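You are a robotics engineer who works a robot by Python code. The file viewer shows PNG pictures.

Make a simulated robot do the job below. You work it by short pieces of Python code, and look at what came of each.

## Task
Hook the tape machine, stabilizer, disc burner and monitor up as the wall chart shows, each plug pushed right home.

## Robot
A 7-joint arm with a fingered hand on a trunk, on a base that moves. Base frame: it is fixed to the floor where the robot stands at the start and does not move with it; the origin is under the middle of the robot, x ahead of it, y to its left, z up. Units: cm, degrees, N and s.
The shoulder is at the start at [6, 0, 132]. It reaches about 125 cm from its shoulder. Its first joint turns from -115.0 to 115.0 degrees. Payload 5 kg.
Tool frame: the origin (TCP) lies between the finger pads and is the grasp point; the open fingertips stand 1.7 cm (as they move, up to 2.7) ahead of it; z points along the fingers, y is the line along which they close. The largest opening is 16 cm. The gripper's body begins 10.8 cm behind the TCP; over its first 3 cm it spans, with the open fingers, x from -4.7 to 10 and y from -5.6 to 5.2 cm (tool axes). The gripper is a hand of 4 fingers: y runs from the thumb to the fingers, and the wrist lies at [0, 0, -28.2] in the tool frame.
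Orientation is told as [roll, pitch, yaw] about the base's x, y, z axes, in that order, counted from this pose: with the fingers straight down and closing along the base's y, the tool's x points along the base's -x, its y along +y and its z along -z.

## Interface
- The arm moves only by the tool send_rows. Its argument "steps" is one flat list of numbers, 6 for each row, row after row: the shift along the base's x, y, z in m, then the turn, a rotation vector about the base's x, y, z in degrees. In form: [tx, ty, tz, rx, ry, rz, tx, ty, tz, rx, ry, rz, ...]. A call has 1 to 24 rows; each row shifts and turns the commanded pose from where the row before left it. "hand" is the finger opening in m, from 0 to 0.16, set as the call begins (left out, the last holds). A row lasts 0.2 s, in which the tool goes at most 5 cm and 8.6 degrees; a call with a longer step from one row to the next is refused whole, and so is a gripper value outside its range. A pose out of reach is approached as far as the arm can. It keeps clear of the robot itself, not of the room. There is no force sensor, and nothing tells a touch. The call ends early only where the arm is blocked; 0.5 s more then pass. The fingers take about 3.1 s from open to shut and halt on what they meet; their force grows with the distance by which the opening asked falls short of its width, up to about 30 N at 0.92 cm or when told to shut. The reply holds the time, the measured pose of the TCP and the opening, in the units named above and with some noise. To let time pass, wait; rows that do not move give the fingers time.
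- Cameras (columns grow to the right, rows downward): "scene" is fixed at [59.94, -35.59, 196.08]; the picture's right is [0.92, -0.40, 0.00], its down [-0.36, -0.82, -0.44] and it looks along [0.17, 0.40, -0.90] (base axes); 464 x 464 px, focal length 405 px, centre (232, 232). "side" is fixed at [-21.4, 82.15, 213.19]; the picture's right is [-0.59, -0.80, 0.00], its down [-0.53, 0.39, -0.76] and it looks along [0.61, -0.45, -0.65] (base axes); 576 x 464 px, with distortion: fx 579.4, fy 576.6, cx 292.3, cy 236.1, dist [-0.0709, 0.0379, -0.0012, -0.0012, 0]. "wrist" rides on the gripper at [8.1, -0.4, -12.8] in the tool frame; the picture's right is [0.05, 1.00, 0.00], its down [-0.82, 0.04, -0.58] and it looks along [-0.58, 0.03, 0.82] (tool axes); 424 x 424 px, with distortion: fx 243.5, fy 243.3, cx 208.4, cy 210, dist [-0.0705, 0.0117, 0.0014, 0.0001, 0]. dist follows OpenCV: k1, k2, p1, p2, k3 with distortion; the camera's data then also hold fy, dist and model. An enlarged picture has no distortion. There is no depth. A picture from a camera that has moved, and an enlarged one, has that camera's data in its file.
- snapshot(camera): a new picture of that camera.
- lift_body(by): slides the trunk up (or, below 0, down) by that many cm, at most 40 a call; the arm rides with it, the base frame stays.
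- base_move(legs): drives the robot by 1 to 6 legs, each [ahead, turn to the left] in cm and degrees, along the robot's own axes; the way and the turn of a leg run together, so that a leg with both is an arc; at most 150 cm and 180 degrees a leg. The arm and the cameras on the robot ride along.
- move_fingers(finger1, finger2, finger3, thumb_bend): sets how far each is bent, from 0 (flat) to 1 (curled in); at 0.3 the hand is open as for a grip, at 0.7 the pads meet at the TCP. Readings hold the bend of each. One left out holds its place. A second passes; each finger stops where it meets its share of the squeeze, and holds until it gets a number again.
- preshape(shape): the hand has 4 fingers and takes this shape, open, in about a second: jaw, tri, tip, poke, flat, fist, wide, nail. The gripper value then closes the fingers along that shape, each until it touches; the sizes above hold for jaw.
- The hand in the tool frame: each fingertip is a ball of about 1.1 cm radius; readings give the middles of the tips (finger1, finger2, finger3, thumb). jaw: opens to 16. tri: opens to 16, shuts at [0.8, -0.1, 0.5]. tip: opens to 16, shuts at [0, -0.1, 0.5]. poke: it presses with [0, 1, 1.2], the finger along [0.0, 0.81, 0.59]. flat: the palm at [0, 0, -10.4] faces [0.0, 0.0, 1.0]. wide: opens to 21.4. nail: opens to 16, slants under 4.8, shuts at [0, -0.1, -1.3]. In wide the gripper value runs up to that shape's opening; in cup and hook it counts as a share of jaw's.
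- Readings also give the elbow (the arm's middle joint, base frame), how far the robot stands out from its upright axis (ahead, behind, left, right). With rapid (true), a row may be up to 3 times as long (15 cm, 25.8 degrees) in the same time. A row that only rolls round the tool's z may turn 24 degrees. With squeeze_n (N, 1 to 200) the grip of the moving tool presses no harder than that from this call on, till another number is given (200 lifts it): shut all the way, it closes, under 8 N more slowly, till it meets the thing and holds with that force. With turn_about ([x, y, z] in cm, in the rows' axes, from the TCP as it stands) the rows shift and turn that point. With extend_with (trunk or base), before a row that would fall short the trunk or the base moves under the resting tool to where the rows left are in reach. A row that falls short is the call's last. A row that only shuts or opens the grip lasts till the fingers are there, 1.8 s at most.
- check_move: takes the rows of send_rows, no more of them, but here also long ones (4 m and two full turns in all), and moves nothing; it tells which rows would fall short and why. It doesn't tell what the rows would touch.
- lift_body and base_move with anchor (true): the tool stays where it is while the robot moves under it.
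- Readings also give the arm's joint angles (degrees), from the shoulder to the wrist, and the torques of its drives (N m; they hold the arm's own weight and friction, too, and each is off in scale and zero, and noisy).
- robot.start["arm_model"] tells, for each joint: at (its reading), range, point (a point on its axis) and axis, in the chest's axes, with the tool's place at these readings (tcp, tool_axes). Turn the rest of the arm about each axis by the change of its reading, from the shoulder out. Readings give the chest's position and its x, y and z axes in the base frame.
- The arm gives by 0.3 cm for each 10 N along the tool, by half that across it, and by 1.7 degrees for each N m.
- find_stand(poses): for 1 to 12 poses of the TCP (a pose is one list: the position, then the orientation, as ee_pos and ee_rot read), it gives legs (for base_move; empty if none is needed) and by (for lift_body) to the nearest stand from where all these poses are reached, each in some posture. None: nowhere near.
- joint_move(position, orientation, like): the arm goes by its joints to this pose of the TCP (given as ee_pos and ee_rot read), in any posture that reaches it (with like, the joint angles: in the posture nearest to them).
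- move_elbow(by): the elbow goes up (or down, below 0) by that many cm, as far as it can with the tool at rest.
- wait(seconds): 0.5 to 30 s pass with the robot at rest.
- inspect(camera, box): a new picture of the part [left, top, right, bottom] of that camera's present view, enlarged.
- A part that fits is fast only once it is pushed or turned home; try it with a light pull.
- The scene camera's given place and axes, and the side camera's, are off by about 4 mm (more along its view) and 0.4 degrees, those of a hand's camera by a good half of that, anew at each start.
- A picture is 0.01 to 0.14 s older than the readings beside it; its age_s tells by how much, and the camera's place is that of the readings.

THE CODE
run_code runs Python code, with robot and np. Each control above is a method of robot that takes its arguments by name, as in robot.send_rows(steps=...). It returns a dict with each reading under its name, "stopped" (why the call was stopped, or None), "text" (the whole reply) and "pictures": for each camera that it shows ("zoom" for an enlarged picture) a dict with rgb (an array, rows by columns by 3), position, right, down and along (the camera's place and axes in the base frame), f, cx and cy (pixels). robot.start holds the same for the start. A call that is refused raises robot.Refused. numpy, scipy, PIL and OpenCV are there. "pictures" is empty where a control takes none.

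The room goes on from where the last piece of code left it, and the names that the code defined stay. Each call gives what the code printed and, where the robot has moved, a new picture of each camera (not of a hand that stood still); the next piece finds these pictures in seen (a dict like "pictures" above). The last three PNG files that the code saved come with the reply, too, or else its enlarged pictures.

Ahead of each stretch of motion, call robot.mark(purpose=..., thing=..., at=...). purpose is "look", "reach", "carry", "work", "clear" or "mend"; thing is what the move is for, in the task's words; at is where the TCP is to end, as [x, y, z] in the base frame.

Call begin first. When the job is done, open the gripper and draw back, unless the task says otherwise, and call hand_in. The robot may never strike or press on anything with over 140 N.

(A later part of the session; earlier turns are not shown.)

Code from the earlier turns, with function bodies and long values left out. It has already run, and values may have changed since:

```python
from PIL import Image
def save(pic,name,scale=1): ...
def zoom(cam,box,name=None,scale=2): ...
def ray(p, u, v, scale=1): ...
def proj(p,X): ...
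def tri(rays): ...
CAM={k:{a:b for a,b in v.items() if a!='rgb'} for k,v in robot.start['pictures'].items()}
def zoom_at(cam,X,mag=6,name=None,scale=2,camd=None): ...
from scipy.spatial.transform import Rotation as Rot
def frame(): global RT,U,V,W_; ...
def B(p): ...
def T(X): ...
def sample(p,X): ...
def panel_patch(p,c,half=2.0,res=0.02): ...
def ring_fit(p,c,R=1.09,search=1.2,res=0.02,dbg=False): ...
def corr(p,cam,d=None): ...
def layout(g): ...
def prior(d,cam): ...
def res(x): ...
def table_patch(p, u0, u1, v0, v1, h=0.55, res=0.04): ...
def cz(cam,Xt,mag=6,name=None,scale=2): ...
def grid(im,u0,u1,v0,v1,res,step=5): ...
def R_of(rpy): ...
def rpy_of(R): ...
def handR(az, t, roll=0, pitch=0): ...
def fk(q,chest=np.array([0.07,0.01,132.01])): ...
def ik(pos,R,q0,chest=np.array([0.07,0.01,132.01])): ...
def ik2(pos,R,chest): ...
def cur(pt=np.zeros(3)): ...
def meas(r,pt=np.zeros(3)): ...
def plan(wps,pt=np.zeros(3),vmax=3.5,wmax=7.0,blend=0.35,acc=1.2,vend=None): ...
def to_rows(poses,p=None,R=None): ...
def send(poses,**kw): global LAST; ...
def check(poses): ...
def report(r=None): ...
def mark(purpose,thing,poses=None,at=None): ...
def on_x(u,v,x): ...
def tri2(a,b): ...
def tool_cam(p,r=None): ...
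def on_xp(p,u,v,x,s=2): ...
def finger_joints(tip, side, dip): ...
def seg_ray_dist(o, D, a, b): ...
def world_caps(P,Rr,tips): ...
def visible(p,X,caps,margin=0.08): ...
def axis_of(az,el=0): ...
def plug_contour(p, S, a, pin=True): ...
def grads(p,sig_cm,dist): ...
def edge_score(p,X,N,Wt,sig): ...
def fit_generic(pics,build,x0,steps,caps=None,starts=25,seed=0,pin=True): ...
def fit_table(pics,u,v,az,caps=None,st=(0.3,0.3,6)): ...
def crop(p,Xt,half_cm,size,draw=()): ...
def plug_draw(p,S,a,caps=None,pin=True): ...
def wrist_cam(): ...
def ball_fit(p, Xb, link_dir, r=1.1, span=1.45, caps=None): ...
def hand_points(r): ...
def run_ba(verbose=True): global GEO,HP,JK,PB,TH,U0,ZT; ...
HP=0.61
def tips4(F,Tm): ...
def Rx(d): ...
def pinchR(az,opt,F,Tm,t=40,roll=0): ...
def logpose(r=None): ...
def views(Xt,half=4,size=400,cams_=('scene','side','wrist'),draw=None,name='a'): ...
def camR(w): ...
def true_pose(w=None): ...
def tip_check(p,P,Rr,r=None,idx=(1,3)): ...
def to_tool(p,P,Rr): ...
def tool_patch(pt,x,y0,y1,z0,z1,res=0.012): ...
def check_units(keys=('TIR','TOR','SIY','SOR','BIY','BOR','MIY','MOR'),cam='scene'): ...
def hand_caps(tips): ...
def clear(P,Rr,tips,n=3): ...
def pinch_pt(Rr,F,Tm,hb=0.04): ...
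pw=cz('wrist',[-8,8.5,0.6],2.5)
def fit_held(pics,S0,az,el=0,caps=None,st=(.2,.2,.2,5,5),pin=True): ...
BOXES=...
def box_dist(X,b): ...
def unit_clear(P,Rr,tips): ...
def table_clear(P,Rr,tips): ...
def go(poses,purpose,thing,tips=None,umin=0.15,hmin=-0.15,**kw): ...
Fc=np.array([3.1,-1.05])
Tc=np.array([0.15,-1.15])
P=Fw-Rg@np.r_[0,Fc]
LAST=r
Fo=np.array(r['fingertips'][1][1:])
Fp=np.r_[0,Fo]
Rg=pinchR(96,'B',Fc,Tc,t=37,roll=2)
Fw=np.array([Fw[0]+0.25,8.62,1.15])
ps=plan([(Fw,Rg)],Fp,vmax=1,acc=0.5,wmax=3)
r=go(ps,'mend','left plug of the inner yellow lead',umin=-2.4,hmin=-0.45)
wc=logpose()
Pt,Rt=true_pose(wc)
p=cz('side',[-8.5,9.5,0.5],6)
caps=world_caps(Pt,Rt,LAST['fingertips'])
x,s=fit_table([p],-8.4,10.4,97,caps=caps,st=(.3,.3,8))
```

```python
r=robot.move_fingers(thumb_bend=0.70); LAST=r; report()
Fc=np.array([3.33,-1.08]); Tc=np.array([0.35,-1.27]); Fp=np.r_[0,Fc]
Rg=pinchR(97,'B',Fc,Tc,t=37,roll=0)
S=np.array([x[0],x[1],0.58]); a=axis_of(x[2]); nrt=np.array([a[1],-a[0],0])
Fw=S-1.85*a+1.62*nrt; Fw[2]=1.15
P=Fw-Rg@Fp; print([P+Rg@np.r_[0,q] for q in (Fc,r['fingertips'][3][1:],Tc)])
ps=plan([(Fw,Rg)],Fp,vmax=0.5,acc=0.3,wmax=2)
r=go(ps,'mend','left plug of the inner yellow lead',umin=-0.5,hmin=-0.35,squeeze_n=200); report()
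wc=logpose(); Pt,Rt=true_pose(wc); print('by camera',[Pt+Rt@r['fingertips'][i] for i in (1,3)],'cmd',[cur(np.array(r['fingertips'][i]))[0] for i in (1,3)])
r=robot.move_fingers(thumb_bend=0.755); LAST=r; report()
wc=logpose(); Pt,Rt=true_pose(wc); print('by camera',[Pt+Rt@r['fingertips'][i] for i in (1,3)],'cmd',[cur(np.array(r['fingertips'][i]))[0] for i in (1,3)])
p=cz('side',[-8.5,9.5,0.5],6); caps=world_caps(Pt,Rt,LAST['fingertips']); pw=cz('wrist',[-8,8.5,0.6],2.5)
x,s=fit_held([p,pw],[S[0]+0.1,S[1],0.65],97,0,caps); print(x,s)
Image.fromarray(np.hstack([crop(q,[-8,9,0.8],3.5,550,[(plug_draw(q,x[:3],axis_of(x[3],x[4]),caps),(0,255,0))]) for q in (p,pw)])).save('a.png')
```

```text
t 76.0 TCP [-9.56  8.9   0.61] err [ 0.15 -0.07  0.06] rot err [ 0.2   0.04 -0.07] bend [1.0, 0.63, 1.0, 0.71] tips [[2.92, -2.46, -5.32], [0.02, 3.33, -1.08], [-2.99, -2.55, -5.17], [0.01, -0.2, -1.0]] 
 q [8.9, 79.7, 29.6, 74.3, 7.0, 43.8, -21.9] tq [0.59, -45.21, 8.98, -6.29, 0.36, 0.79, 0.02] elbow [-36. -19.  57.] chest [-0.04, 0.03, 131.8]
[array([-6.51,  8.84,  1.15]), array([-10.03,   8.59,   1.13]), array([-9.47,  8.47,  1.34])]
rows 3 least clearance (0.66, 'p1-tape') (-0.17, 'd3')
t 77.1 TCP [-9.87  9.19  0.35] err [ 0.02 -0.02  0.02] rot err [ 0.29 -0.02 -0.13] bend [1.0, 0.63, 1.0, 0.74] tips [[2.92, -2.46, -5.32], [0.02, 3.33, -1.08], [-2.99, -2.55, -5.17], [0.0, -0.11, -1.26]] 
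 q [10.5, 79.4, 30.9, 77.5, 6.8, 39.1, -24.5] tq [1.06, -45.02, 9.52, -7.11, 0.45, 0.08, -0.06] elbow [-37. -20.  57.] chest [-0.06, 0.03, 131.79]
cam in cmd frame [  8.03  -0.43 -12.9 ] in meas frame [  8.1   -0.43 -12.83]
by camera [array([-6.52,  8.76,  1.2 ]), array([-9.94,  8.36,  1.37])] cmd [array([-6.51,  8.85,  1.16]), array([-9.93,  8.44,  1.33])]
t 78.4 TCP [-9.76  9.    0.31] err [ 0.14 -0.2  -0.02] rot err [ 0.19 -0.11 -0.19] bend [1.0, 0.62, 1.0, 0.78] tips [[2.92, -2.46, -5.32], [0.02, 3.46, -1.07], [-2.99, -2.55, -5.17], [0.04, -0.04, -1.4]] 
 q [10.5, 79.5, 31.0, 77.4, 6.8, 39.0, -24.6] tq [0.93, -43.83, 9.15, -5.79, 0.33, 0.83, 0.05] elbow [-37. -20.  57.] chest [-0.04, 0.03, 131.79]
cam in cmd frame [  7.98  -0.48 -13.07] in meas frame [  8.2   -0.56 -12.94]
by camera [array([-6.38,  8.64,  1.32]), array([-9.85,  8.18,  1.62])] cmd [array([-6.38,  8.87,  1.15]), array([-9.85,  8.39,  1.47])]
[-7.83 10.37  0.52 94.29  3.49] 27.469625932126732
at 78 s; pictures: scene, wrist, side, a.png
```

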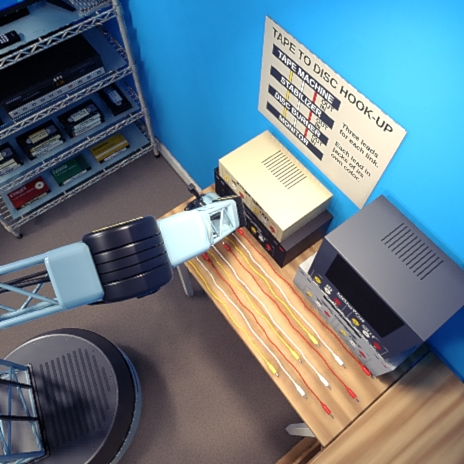

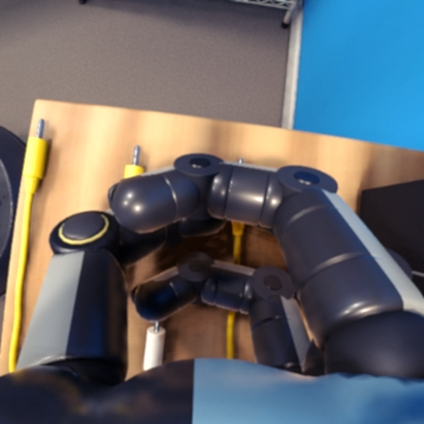

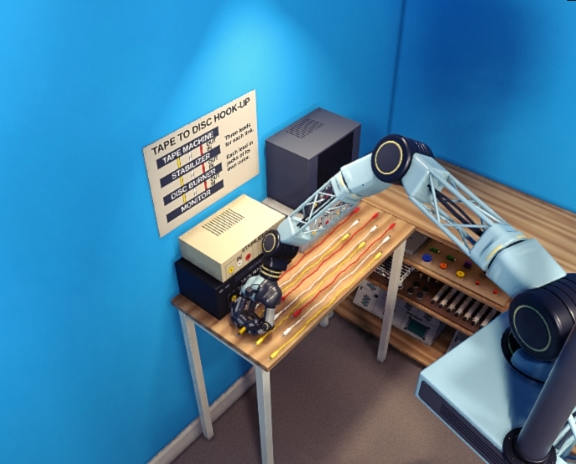

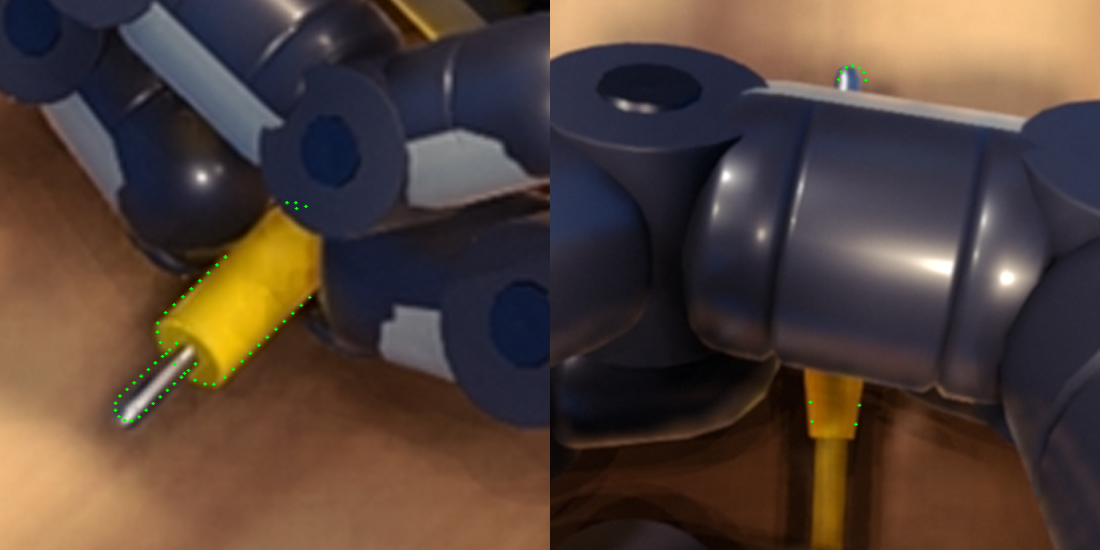

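```python
Q=pinch_pt(Rg,Fc,Tc); P0,_=cur(Q)
ps=plan([(P0+[-0.5,0,3.0],Rg)],Q,vmax=0.9,acc=0.4)
r=go(ps,'carry','left plug of the inner yellow lead',hmin=-0.3); report()
r=robot.wait(seconds=0.7); LAST=r; report()
wc=logpose(); Pt,Rt=true_pose(wc); print('by camera',[Pt+Rt@r['fingertips'][i] for i in (1,3)])
c=cur(Q)[0]; p=cz('side',c,6); caps=world_caps(Pt,Rt,LAST['fingertips']); pw=cz('wrist',c,2.5)
x,s=fit_held([p,pw],x[:3]+[-0.5,0,3.0],94,0,caps); print(x,s)
Image.fromarray(np.hstack([crop(q,c,3.5,550,[(plug_draw(q,x[:3],axis_of(x[3],x[4]),caps),(0,255,0))]) for q in (p,pw)])).save('a.png')
```

```text
rows 5 least clearance (1.0, 'p1-tape') (0.38, 'd1')
t 79.7 TCP [-10.32   9.12   3.33] err [ 0.07 -0.08 -0.  ] rot err [ 0.18  0.05 -0.07] bend [1.0, 0.63, 1.0, 0.77] tips [[2.92, -2.46, -5.32], [0.0, 3.35, -1.04], [-2.99, -2.55, -5.17], [0.04, 0.41, -1.14]] 
 q [11.1, 76.3, 31.3, 80.4, 7.2, 39.0, -23.7] tq [0.95, -44.93, 10.52, -7.41, 0.63, 0.69, -0.04] elbow [-37. -20.  60.] chest [-0.04, 0.03, 131.79]
t 80.4 TCP [-10.31   9.12   3.3 ] err [ 0.08 -0.08 -0.03] rot err [ 0.18  0.05 -0.07] bend [1.0, 0.63, 1.0, 0.77] tips [[2.92, -2.46, -5.32], [0.0, 3.35, -1.04], [-2.99, -2.55, -5.17], [0.04, 0.41, -1.14]] 
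 q [11.1, 76.4, 31.3, 80.4, 7.2, 39.1, -23.7] tq [0.42, -45.51, 10.6, -7.24, 0.63, 0.64, -0.06] elbow [-37. -20.  60.] chest [-0.03, 0.03, 131.79]
cam in cmd frame [  7.96  -0.44 -12.94] in meas frame [  8.09  -0.51 -12.88]
by camera [array([-7.  ,  8.71,  4.15]), array([-9.93,  8.44,  4.29])]
[ -8.61  10.24   3.37 100.78  -3.22] 8.414191462272388
at 80 s; pictures: scene, wrist, side, a.png
```

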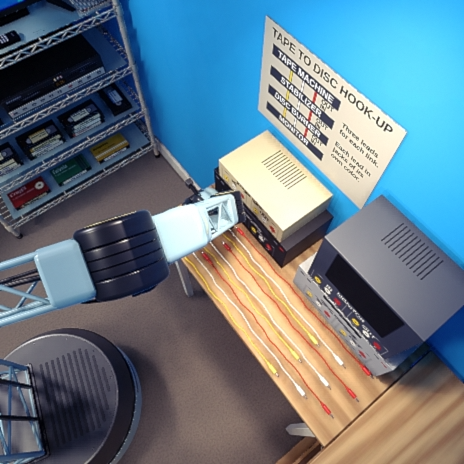

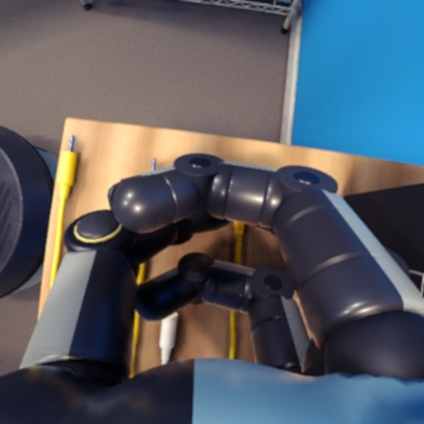

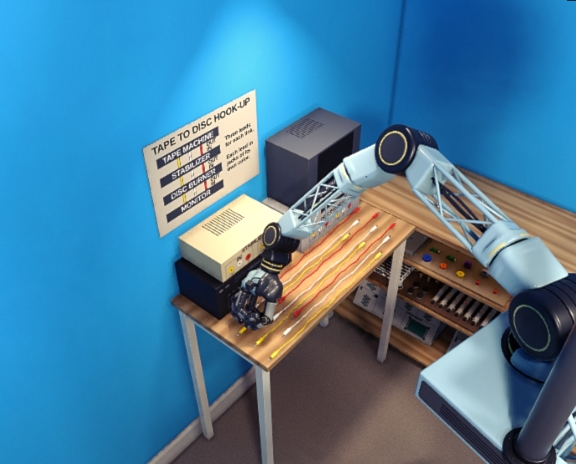

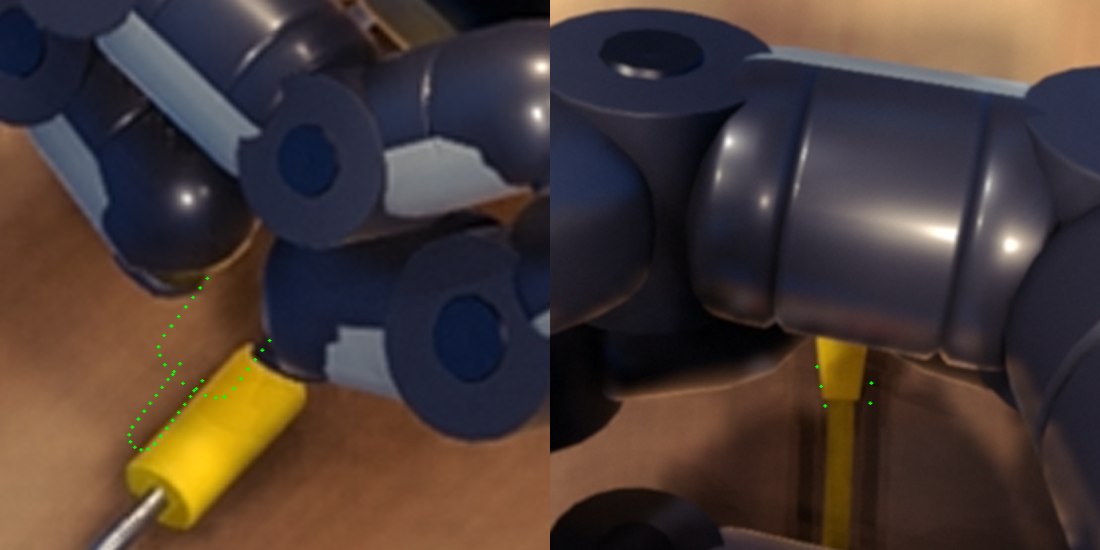

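```python
def find_plug(u,v,az,cams_=('side','scene'),st=(.4,.4,8),show=True):
    Pt,Rt=cur(); caps=world_caps(Pt,Rt,LAST['fingertips'])
    pics=[cz(c,[u,v,0.5],6) for c in cams_]
    x,s=fit_table(pics,u,v,az,caps=caps,st=st); print('plug',x,round(s,1))
    S=np.array([x[0],x[1],HP]); a=axis_of(x[2])
    if show: Image.fromarray(np.hstack([crop(q,S-a,3.5,350,[(plug_draw(q,S,a,caps),(0,255,0))]) for q in pics])).save('b.png')
    S[2]=0.58; return S,a,x[2]
S,a,az=find_plug(-8.2,10.4,95,('side',)); nrt=np.array([a[1],-a[0],0])
Fc=np.array([3.35,-1.06]); Tc=np.array([0.4,-1.2]); Fp=np.r_[0,Fc]
Rg=pinchR(az-1,'B',Fc,Tc,t=30,roll=0.5)
Fw=S-1.9*a+1.68*nrt; Fw[2]=1.15
P=Fw-Rg@Fp; print([P+Rg@np.r_[0,q] for q in (Fc,[-0.3,-0.85],Tc)])
mark('mend','left plug of the inner yellow lead',at=P)
r=robot.move_fingers(thumb_bend=0.70); LAST=r; report()
ps=plan([(Fw+[0,0,1.2],Rg),(Fw,Rg)],Fp,vmax=1.0,acc=0.4,wmax=3)
r=go(ps,'mend','left plug of the inner yellow lead',umin=0.1,hmin=-0.35); report()
r=robot.move_fingers(thumb_bend=0.80); LAST=r; report()
for i in range(2):
    r=robot.wait(seconds=0.6); LAST=r; print(r['clock'],r['bend'],r['fingertips'][1],r['fingertips'][3])
wc=logpose(); Pt,Rt=true_pose(wc); print('by camera',[Pt+Rt@r['fingertips'][i] for i in (1,3)],'cmd',[cur(np.array(r['fingertips'][i]))[0] for i in (1,3)])
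p=cz('side',S-a,6); caps=world_caps(Pt,Rt,LAST['fingertips']); pw=cz('wrist',S-2*a,2.5)
Image.fromarray(np.hstack([crop(q,S-1.5*a,3,550) for q in (p,pw)])).save('a.png')
```

```text
plug [-7.92 10.43 93.87] 28.0
[array([-6.12,  8.65,  1.15]), array([-9.77,  8.66,  1.08]), array([-9.06,  8.51,  1.36])]
t 81.3 TCP [-10.31   9.12   3.29] err [ 0.08 -0.08 -0.04] rot err [ 0.18  0.05 -0.07] bend [1.0, 0.63, 1.0, 0.73] tips [[2.92, -2.46, -5.32], [0.0, 3.35, -1.04], [-2.99, -2.55, -5.17], [0.06, -0.33, -0.54]] 
 q [11.1, 76.4, 31.3, 80.4, 7.2, 39.1, -23.7] tq [0.94, -45.94, 10.49, -7.29, 0.62, 0.56, -0.03] elbow [-37. -20.  60.] chest [-0.03, 0.03, 131.79]
rows 6 least clearance (0.74, 'p1-tape') (-0.49, 'd3')
Traceback (most recent call last):
  File "code51", line 17, in <module>
    r=go(ps,'mend','left plug of the inner yellow lead',umin=0.1,hmin=-0.35); report()
  File "code47", line 18, in go
    if uc[0]<umin or tc[0]<hmin: raise RuntimeError('too close: not sent')
                                 ^^^^^^^^^^^^^^^^^^^^^^^^^^^^^^^^^^^^^^^^^
RuntimeError: too close: not sent
at 81 s; pictures: scene, wrist, side, b.png
```

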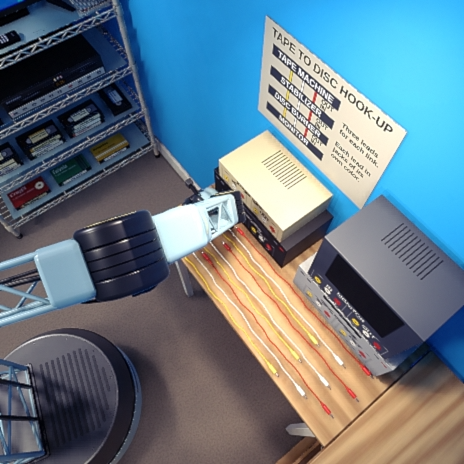

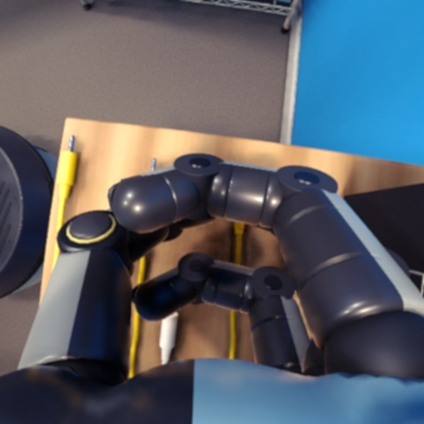

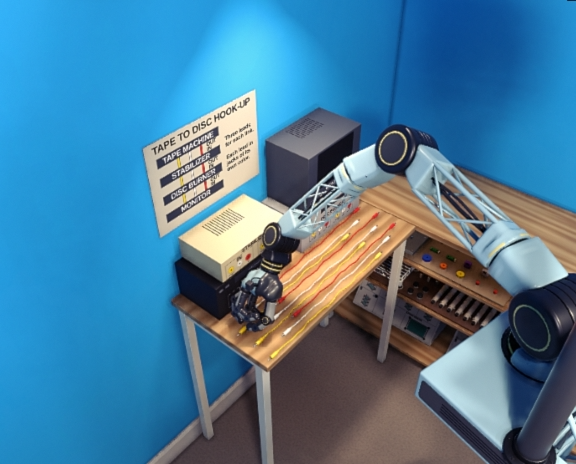

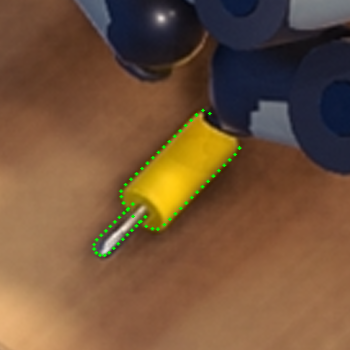

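```python
r=robot.move_fingers(thumb_bend=0.715); LAST=r; report()
r=go(ps,'mend','left plug of the inner yellow lead',umin=0.1,hmin=-0.5); report()
r=robot.move_fingers(thumb_bend=0.80); LAST=r; report()
for i in range(2):
    r=robot.wait(seconds=0.6); LAST=r; print(r['clock'],r['bend'],r['fingertips'][1],r['fingertips'][3])
wc=logpose(); Pt,Rt=true_pose(wc); print('by camera',[Pt+Rt@r['fingertips'][i] for i in (1,3)],'cmd',[cur(np.array(r['fingertips'][i]))[0] for i in (1,3)])
p=cz('side',S-a,6); caps=world_caps(Pt,Rt,LAST['fingertips']); pw=cz('wrist',S-2*a,2.5)
Image.fromarray(np.hstack([crop(q,S-1.5*a,3,550) for q in (p,pw)])).save('a.png')
```

```text
t 82.2 TCP [-10.31   9.12   3.29] err [ 0.08 -0.08 -0.04] rot err [ 0.18  0.05 -0.07] bend [1.0, 0.63, 1.0, 0.74] tips [[2.92, -2.46, -5.32], [0.0, 3.35, -1.04], [-2.99, -2.55, -5.17], [-0.01, -0.18, -0.69]] 
 q [11.1, 76.4, 31.3, 80.4, 7.2, 39.1, -23.7] tq [0.81, -45.51, 10.24, -7.16, 0.72, 0.61, 0.01] elbow [-37. -20.  60.] chest [-0.03, 0.03, 131.79]
rows 6 least clearance (0.74, 'p1-tape') (-0.36, 'd3')
t 83.9 TCP [-9.5   9.05  0.45] err [ 0.01 -0.04  0.11] rot err [-0.02  0.16 -0.11] bend [1.0, 0.63, 1.0, 0.71] tips [[2.92, -2.46, -5.32], [0.0, 3.35, -1.04], [-2.99, -2.55, -5.17], [0.03, -0.04, -1.15]] 
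 q [5.6, 75.7, 26.0, 79.4, 6.6, 35.2, -17.2] tq [1.15, -44.43, 6.98, -7.53, 0.13, 0.22, -0.02] elbow [-36. -16.  60.] chest [-0.03, 0.04, 131.79]
t 85.2 TCP [-9.39  8.97  0.36] err [ 0.11 -0.13  0.02] rot err [ 0.08 -0.01 -0.11] bend [1.0, 0.61, 1.0, 0.85] tips [[2.92, -2.46, -5.32], [0.03, 3.51, -0.98], [-2.99, -2.55, -5.17], [-0.07, 1.51, -2.07]] 
 q [5.7, 75.7, 26.0, 79.5, 6.6, 35.1, -17.3] tq [-0.16, -43.47, 7.8, -6.38, 0.25, 0.64, -0.01] elbow [-36. -16.  60.] chest [-0.04, 0.03, 131.79]
86.1 [1.0, 0.63, 1.0, 0.77] [-0.02, 3.38, -1.11] [0.0, 0.64, -2.22]
86.7 [1.0, 0.63, 1.0, 0.81] [-0.02, 3.38, -1.11] [0.01, 1.15, -2.06]
cam in cmd frame [  8.06  -0.39 -12.98] in meas frame [  8.22  -0.51 -12.92]
by camera [array([-6.09,  8.5 ,  1.31]), array([-8.28,  8.  ,  2.22])] cmd [array([-6.09,  8.61,  1.18]), array([-8.28,  8.11,  2.09])]
at 87 s; pictures: scene, wrist, side, a.png
```

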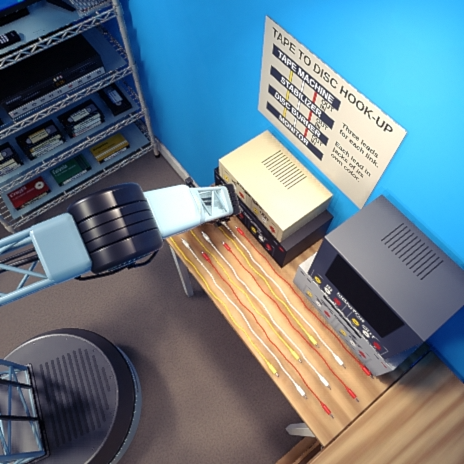

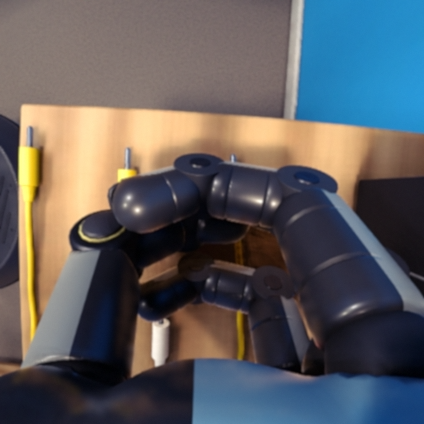

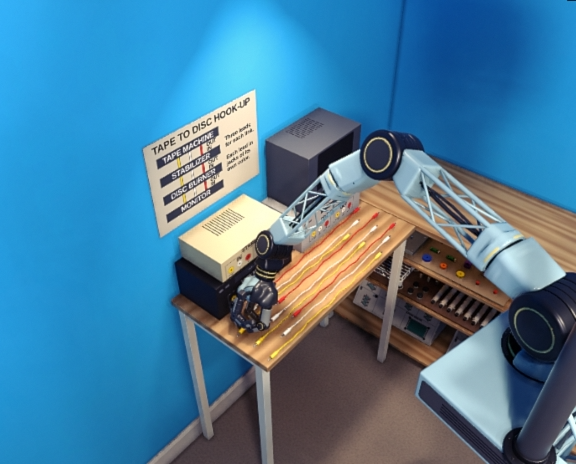

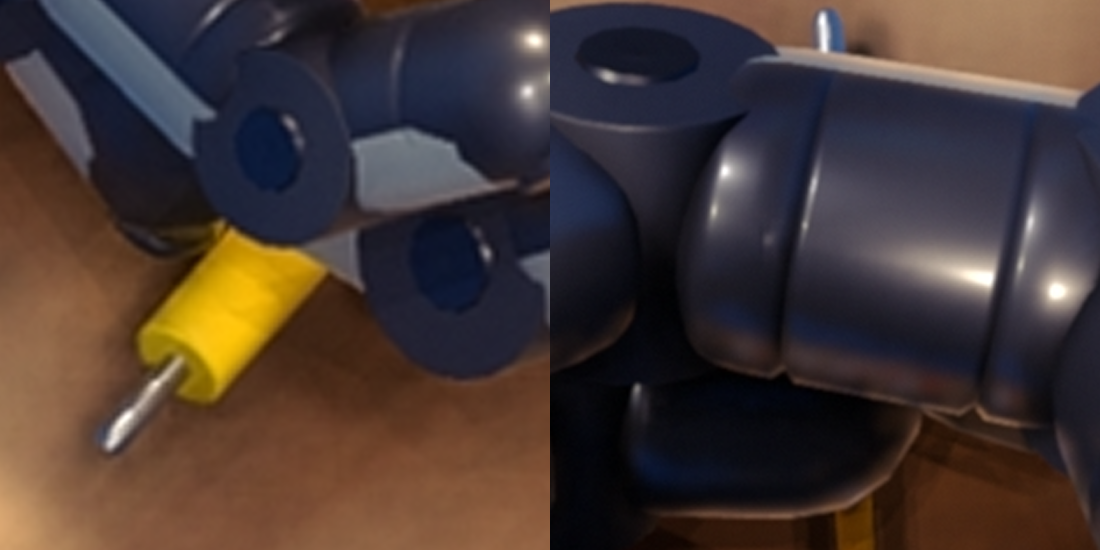

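```python
mark('mend','left plug of the inner yellow lead')
r=robot.move_fingers(thumb_bend=0.64); LAST=r; print(r['clock'],r['bend'],r['fingertips'][1],r['fingertips'][3])
ps=plan([(cur()[0]+[-1.5,0,4],cur()[1])],vmax=1.5,acc=0.6)
r=go(ps,'mend','left plug of the inner yellow lead',hmin=-0.5); report()
ims=[]
for s in (0.5,0.502,0.505,0.511,0.523,0.55):
    r=robot.wait(seconds=s); LAST=r; print(r['clock'],r['bend'],r['fingertips'][3])
    ims.append(np.asarray(robot.snapshot(camera='wrist')['pictures']['wrist']['rgb'])[150:330,20:220])
Image.fromarray(np.hstack(ims).astype(np.uint8)).save('a.png')
```

```text
88.1 [1.0, 0.63, 1.0, 0.59] [-0.04, 3.26, -1.04] [0.01, -2.03, -1.04]
rows 5 least clearance (0.95, 'p1-tape') (0.44, 'd3')
t 89.9 TCP [-10.85   9.13   4.25] err [ 0.16  0.03 -0.09] rot err [ 0.18  0.16 -0.01] bend [1.0, 0.63, 1.0, 0.67] tips [[2.92, -2.46, -5.32], [-0.04, 3.26, -1.04], [-2.99, -2.55, -5.17], [-0.02, -0.72, -1.42]] 
 q [6.7, 71.0, 26.7, 84.8, 7.1, 34.4, -16.6] tq [0.38, -45.0, 9.16, -8.23, 0.46, 0.48, -0.09] elbow [-37. -17.  64.] chest [-0.03, 0.03, 131.79]
90.4 [1.0, 0.63, 1.0, 0.66] [-0.01, -0.71, -1.27]
90.9 [1.0, 0.63, 1.0, 0.67] [0.03, -0.8, -1.35]
91.4 [1.0, 0.63, 1.0, 0.66] [0.03, -0.65, -1.35]
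91.9 [1.0, 0.63, 1.0, 0.67] [0.05, -0.79, -1.35]
92.4 [1.0, 0.63, 1.0, 0.67] [0.0, -0.7, -1.42]
93.0 [1.0, 0.63, 1.0, 0.66] [0.0, -0.7, -1.42]
at 93 s; pictures: scene, wrist, side, a.png
```

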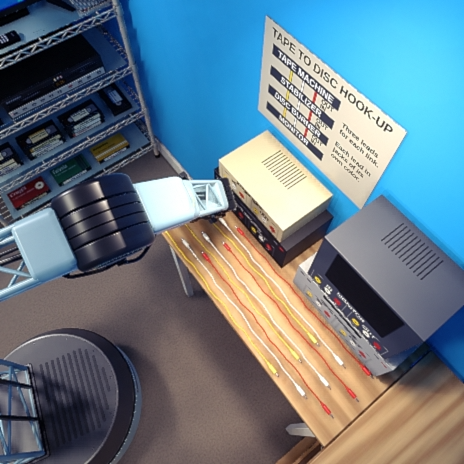

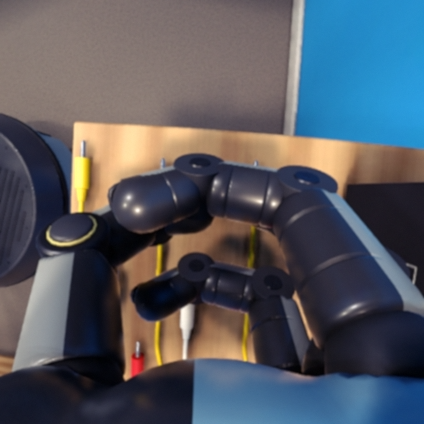

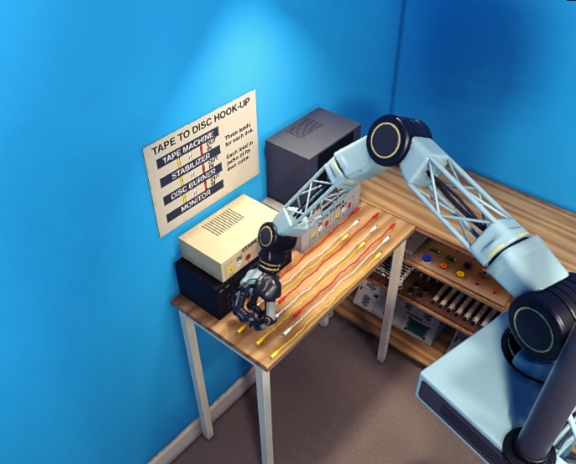

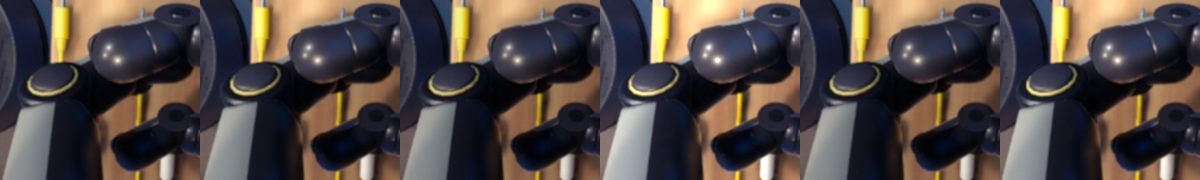

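```python
S,a,az=find_plug(-7.6,10.4,95,('side',))
p=cz('side',[-8,14,-3],3.5)
dr=[(B(np.array([[u,14.0,0] for u in np.arange(-22,20,0.5)])),(0,255,0)),(B(np.array([[u,14.0,-2.5] for u in np.arange(-22,20,0.5)])),(0,255,255)),(B(np.array([[-22.3,v,0] for v in np.arange(-10,14,0.5)])),(0,255,0))]
Image.fromarray(crop(p,[-8,14,-4],20,900,dr)).save('a.png')
```

```text
plug [-7.38 10.79 94.  ] 32.0
at 93 s; pictures: b.png, a.png
```

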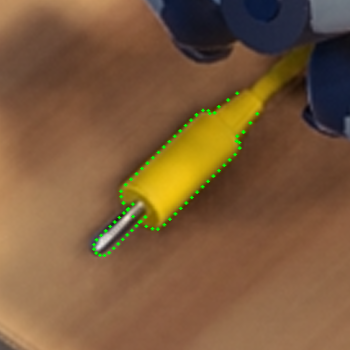

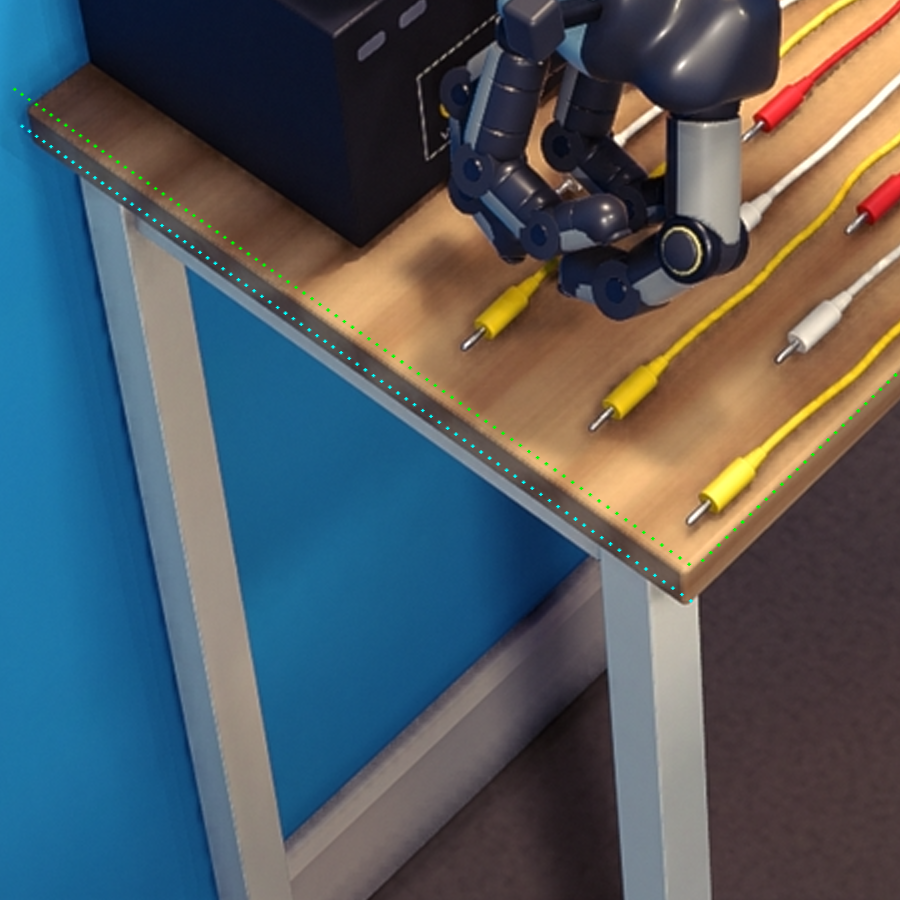

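```python
VE=14.4; UE=-22.5
Fp=np.array(LAST['fingertips'][1]); Fp[0]=0
Rs_=pinchR(90,'B',Fp[1:],np.array([-0.7,-1.4]),t=25,roll=2)
C0=S-4.25*a; C0[2]=1.28; C1=np.array([C0[0],13.3,1.28])
print([C0+Rs_@(np.array(t_)-Fp) for t_ in LAST['fingertips']])
ps=plan([(C0+[0,-0.2,1.2],Rs_),(C0,Rs_)],Fp,vmax=1.2,acc=0.5)
r=go(ps,'reach','inner yellow lead'); report()
ps=plan([(C1,Rs_)],Fp,vmax=1.0,acc=0.4)
r=go(ps,'carry','inner yellow lead, to the table edge'); report()
p=cz('side',[-7,15,0],6); Image.fromarray(crop(p,[-7,14,0],6,700)).save('a.png')
```

```text
[array([-12.68,   7.62,   6.48]), array([-7.08,  6.52,  1.26]), array([-13.02,   2.33,   3.86]), array([-11.04,   6.54,   1.69])]
rows 6 least clearance (1.87, 'p1-tape') (0.18, 'd1')
t 94.5 TCP [-10.26   6.98   0.45] err [ 0.07 -0.14  0.06] rot err [0.24 0.19 0.49] bend [1.0, 0.63, 1.0, 0.67] tips [[2.92, -2.46, -5.32], [-0.04, 3.18, -1.11], [-2.99, -2.55, -5.17], [-0.05, -0.83, -1.4]] 
 q [4.1, 72.4, 22.5, 83.8, 6.5, 30.0, -13.6] tq [0.87, -43.94, 7.05, -6.85, 0.24, 0.38, 0.01] elbow [-36. -15.  63.] chest [-0.04, 0.04, 131.8]
rows 9 least clearance (1.87, 'p1-tape') (0.24, 'd1')
t 97.1 TCP [-10.17  13.91   0.46] err [0.17 0.05 0.07] rot err [0.04 0.2  0.29] bend [1.0, 0.63, 1.0, 0.67] tips [[2.92, -2.46, -5.32], [-0.04, 3.18, -1.11], [-2.99, -2.55, -5.17], [-0.05, -0.83, -1.4]] 
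 q [-1.3, 72.3, 22.5, 83.9, 7.6, 27.8, -9.7] tq [0.95, -44.62, 7.97, -8.04, 0.32, 0.26, -0.04] elbow [-35. -10.  63.] chest [-0.04, 0.04, 131.79]
at 97 s; pictures: scene, wrist, side, a.png
```

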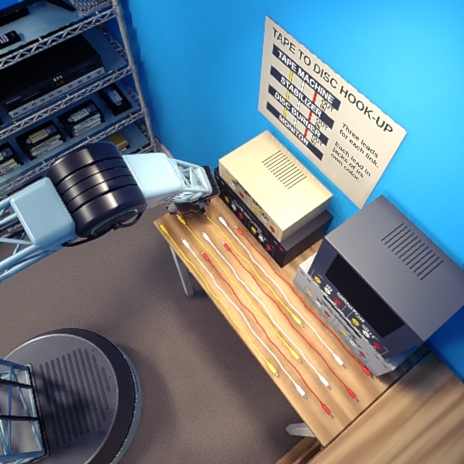

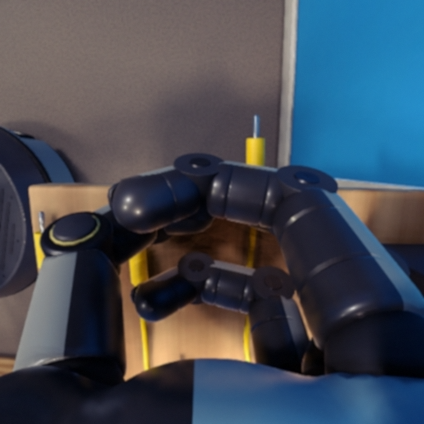

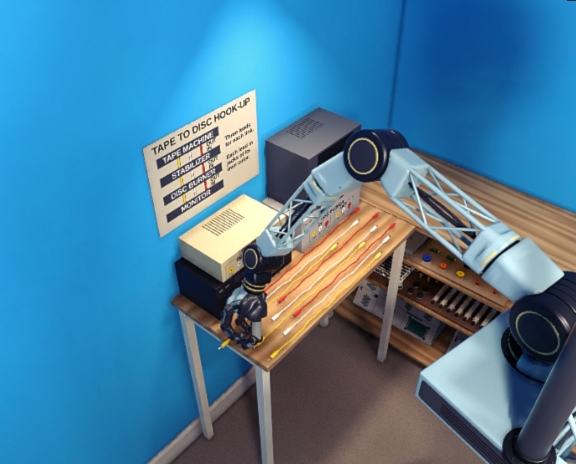

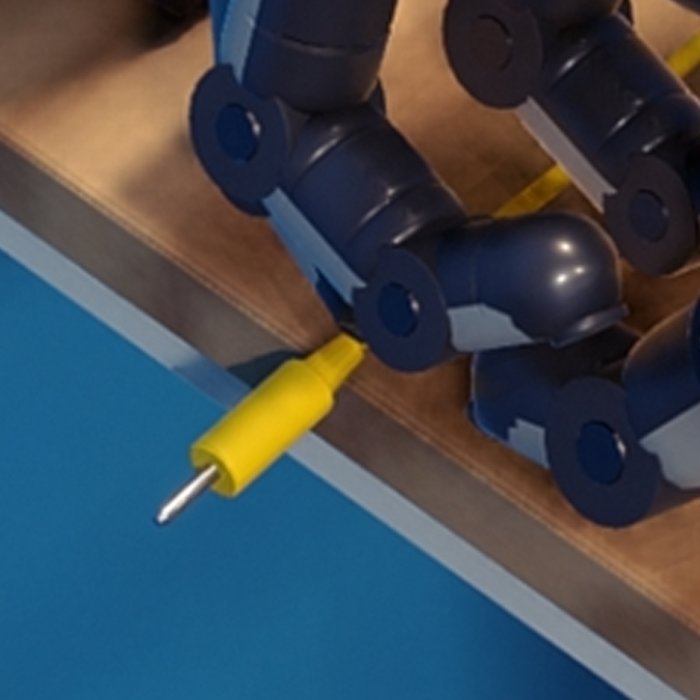

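```python
ps=plan([(C1+[0,0,1.2],Rs_),(C1+[-2,-1,5],Rs_)],Fp,vmax=1.5,acc=0.25,vend=0.6)
r=go(ps,'clear','inner yellow lead'); report()
p=cz('side',[-7,15,0],6); pw=cz('wrist',[-7,15.5,0],2); p2=cz('scene',[-7,15,0],6)
Image.fromarray(np.hstack([crop(q,[-7,15,0],5,480) for q in (p,pw,p2)])).save('a.png')
```

```text
rows 8 least clearance (1.87, 'p1-tape') (0.44, 'd1')
t 99.3 TCP [-12.11  12.76   5.45] err [ 0.23 -0.1   0.06] rot err [0.04 0.29 0.33] bend [1.0, 0.63, 1.0, 0.67] tips [[2.92, -2.46, -5.32], [-0.04, 3.18, -1.11], [-2.99, -2.55, -5.17], [-0.05, -0.83, -1.4]] 
 q [0.8, 66.4, 23.4, 90.6, 8.1, 27.3, -9.5] tq [0.88, -43.82, 7.75, -8.16, 0.32, 0.33, -0.07] elbow [-37. -12.  68.] chest [-0.02, 0.04, 131.79]
at 99 s; pictures: scene, wrist, side, a.png
```

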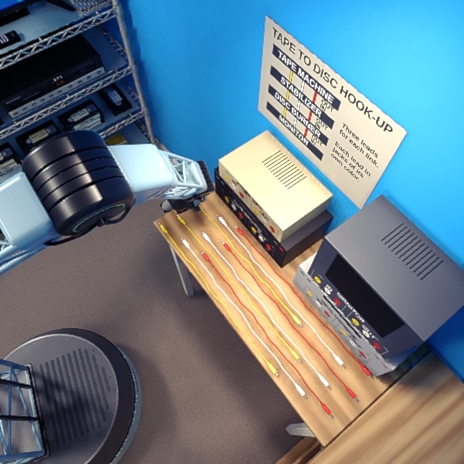

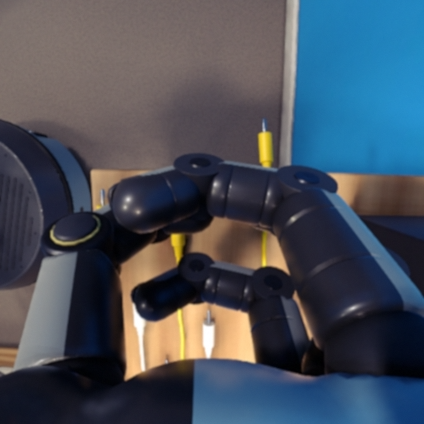

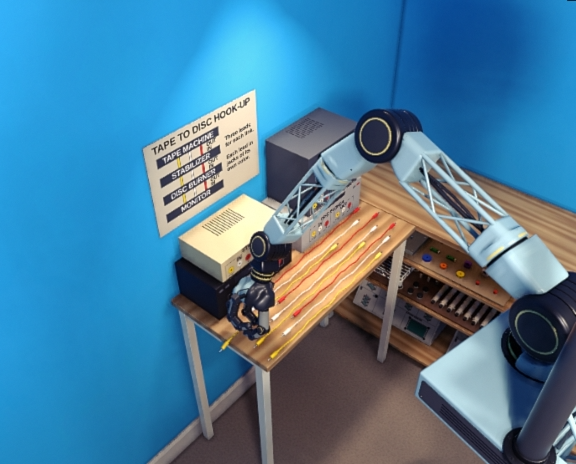

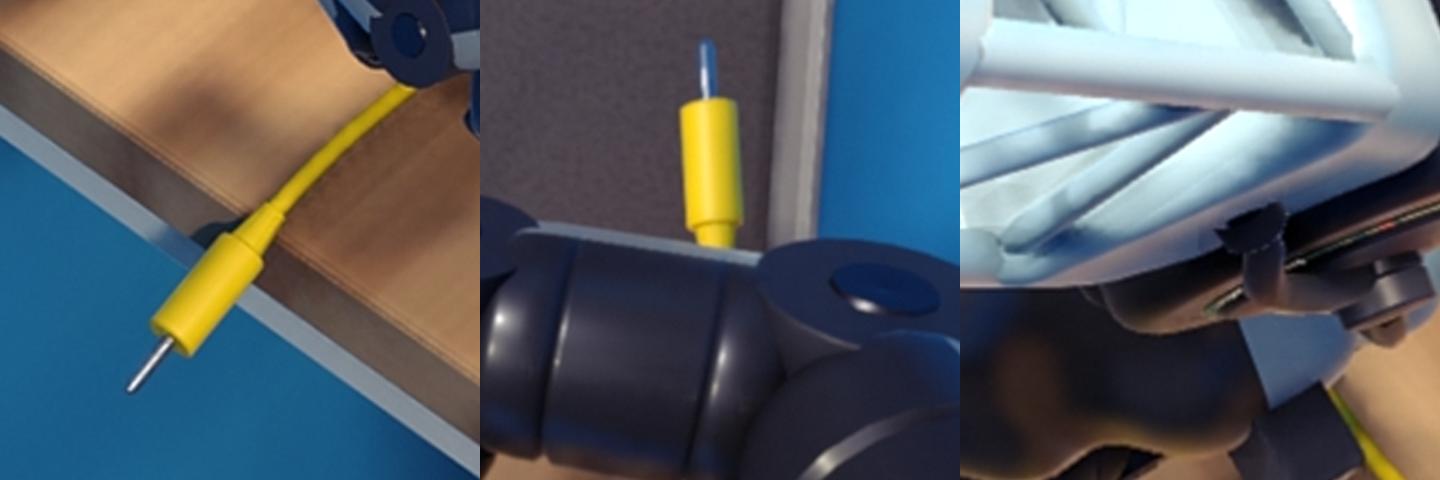

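```python
wc=logpose(); Pt,Rt=true_pose(wc); caps=world_caps(Pt,Rt,LAST['fingertips'])
x,s=fit_held([p,pw],[-7.3,17.3,-0.5],94,-15,caps,st=(.3,.3,.4,4,8)); print(x,s)
Image.fromarray(np.hstack([crop(q,x[:3],4,400,[(plug_draw(q,x[:3],axis_of(x[3],x[4]),caps),(0,255,0))]) for q in (p,pw)])).save('a.png')
def hand_caps(tips):
    caps=[]
    for i,(side,rr,rt) in enumerate([(1,1.15,1.1),(1,1.15,1.1),(1,1.15,1.1),(-1,1.35,1.3)]):
        tp=np.array(tips[i],float); tp[0]=[3,0,-3,0][i]
        dip=54 if tp[2]<-4 else (34 if (tp[2]<-0.3 and abs(tp[1])<6) else (20 if abs(tp[1])<10 else 8))
        J=finger_joints(tp,side,dip)
        caps+=[(J[0],J[1],rr+0.15,'p%d'%i),(J[1],J[2],rr+0.05,'m%d'%i),(J[2],J[3],rt,'d%d'%i)]
    for x in (-2.4,2.4):
        for y in (-2.9,2.7): caps.append((np.array([x,y,-13.3]),np.array([x*0.8,y*0.8,-15.]),2.6,'body'))
    caps+=[(np.array([0,0,-15.]),np.array([0,0,-23.]),4.3,'wrist'),(np.array([0,0,-28.1]),np.array([0,0,-28.2]),6.0,'wrist2'),(np.array([4,-0.4,-14.]),np.array([8.4,-0.4,-13.]),1.9,'cam'),(np.array([-5,0,-12.8]),np.array([-5,0,-15.]),1.4,'box')]
    return caps
TBOX=[([UE,-66,-2.6],[21,VE,0]),([UE+2.5,-64,-8],[19,VE-2.5,-2.5]),([-120,-130,-80],[21,-66,0.5]),([UE+1,VE-6,-80],[UE+6,VE-1,-2]),([UE+1,-65,-80],[UE+6,-60,-2])]
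BOXES['wall']=([21,-200,-80],[40,200,200])
def sbox(X,b):
    lo,hi=np.array(b[0]),np.array(b[1]); q=np.maximum(lo-X,X-hi)
    return np.linalg.norm(np.maximum(q,0),axis=-1)+np.minimum(q.max(-1),0)
def table_list(P,Rr,tips):
    s=np.linspace(0,1,9)[:,None]
    return sorted((round(float(min(sbox(P+(a*(1-s)+b*s)@Rr.T,bx).min() for bx in TBOX)-r),2),nm) for a,b,r,nm in hand_caps(tips))
def table_clear(P,Rr,tips): return table_list(P,Rr,tips)[0]
def tipshape(w):  # tips in shape 'tip' at opening w (cm)
    return [[3,12.4,-1.5],[0,w/2+1.1,0.6],[-3,12.4,-1.5],[0,-w/2-1.3,0.45]]
QT=np.array([0,0,0.53])
def plugR(a,opt,t,roll=0,up=(0,0,1.)):
    # the hand for a plug of axis a; the hand leans over the side 'up'; roll + lifts the finger side
    a=np.array(a,float); up=np.array(up,float); up=up-(up@a)*a; up/=np.linalg.norm(up); t=np.radians(t)
    zt=np.sin(t)*a-np.cos(t)*up; xt=-np.cos(t)*a-np.sin(t)*up
    if opt=='B': xt=-xt
    yt=np.cross(zt,xt); R=np.stack([xt,yt,zt],1)
    return Rot.from_rotvec(a*np.radians(roll)*np.sign(np.cross(a,yt)@up)).as_matrix()@R
S=x[:3]; a=axis_of(x[3],x[4])
for ext in (0,1.5):
  for opt in 'AB':
    for t,roll in ((52,0),(52,12),(58,15),(58,25)):
        Rg=plugR(a,opt,t,roll); P=S+(ext-1.8)*a-Rg@QT
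        print(ext,opt,t,roll,table_list(P,Rg,tipshape(2.0))[:4],unit_clear(P,Rg,tipshape(2.0)))
```

```text
cam in cmd frame [  8.12  -0.17 -12.8 ] in meas frame [  8.19  -0.46 -12.7 ]
[-7.39 17.52 -0.38 95.1  -9.34] 54.74795198031137
0 A 52 0 [(-1.72, 'd0'), (-0.34, 'd1'), (-0.17, 'm0'), (-0.14, 'd3')] (-0.5, 'wrist2-stab')
0 A 52 12 [(-0.8, 'm3'), (-0.74, 'd3'), (0.1, 'd1'), (0.84, 'd0')] (-4.17, 'wrist2-stab')
0 A 58 15 [(-1.2, 'm3'), (-1.1, 'd3'), (0.15, 'd1'), (0.54, 'cam')] (-4.62, 'wrist2-stab')
0 A 58 25 [(-1.7, 'm3'), (-1.4, 'd3'), (-0.28, 'p3'), (0.45, 'd1')] (-6.0, 'wrist2-stab')
0 B 52 0 [(-1.72, 'd2'), (-0.55, 'd3'), (-0.17, 'm2'), (0.02, 'm3')] (-1.3, 'p2-tape')
0 B 52 12 [(-1.13, 'd3'), (-0.84, 'm3'), (0.46, 'd1'), (0.84, 'd2')] (-1.3, 'p2-tape')
0 B 58 15 [(-1.37, 'd3'), (-1.2, 'm3'), (0.49, 'd1'), (0.81, 'p3')] (-1.3, 'p2-tape')
0 B 58 25 [(-1.92, 'm3'), (-1.88, 'd3'), (-0.28, 'p3'), (0.75, 'd1')] (-1.2, 'm2-tape')
1.5 A 52 0 [(-1.97, 'd0'), (-0.41, 'm0'), (0.41, 'm1'), (0.51, 'd1')] (-0.37, 'wrist2-stab')
1.5 A 52 12 [(0.02, 'm3'), (0.42, 'd3'), (0.6, 'd0'), (1.08, 'm1')] (-4.04, 'wrist2-stab')
1.5 A 58 15 [(-0.53, 'm3'), (0.2, 'd3'), (0.3, 'cam'), (0.57, 'p3')] (-4.49, 'wrist2-stab')
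1.5 A 58 25 [(-1.29, 'm3'), (-0.52, 'p3'), (0.08, 'd3'), (0.23, 'cam')] (-6.0, 'wrist2-stab')
1.5 B 52 0 [(-1.35, 'd2'), (-0.41, 'm2'), (0.2, 'm3'), (0.3, 'd3')] (-1.3, 'p2-tape')
1.5 B 52 12 [(-0.54, 'm3'), (-0.31, 'd3'), (0.77, 'd2'), (1.32, 'p3')] (-1.28, 'p2-tape')
1.5 B 58 15 [(-0.98, 'm3'), (-0.54, 'd3'), (0.57, 'p3'), (1.1, 'd2')] (-1.3, 'p2-tape')
1.5 B 58 25 [(-1.57, 'm3'), (-0.65, 'd3'), (-0.52, 'p3'), (1.84, 'd1')] (-0.98, 'p2-tape')
at 99 s; pictures: a.png
```

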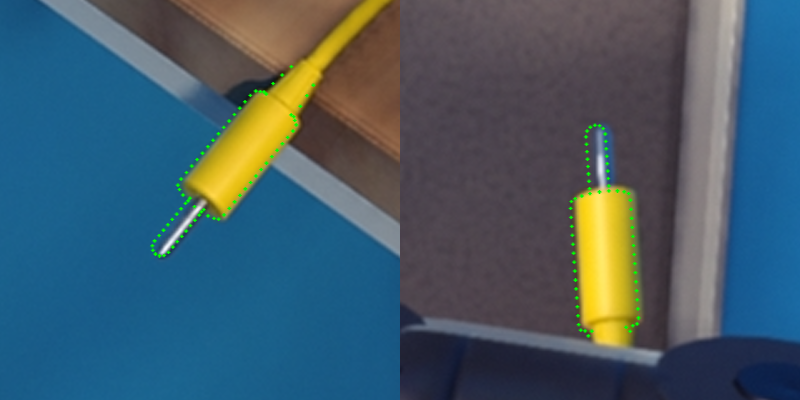

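```python
def table_view(cam,u0,u1,v0,v1,h=0.18,res=0.04,mag=None,step=5):
    c=[(u0+u1)/2,(v0+v1)/2,h]; d=np.linalg.norm(B(c)-CAM[cam]['position']) if cam!='wrist' else 20
    R=np.hypot(u1-u0,v1-v0)
    if mag is None: mag=float(np.clip(464/(R*CAM[cam]['f']/d),1.0,6)) if cam!='wrist' else 1.05
    p=cz(cam,c,mag); return grid(table_patch(p,u0,u1,v0,v1,h,res),u0,u1,v0,v1,res,step)
Image.fromarray(np.vstack([table_view('wrist',-14,0,-4,18,res=0.03,step=2),table_view('side',-14,0,-4,18,res=0.03,step=2)])).save('a.png')
```

```text
at 99 s; pictures: a.png
```

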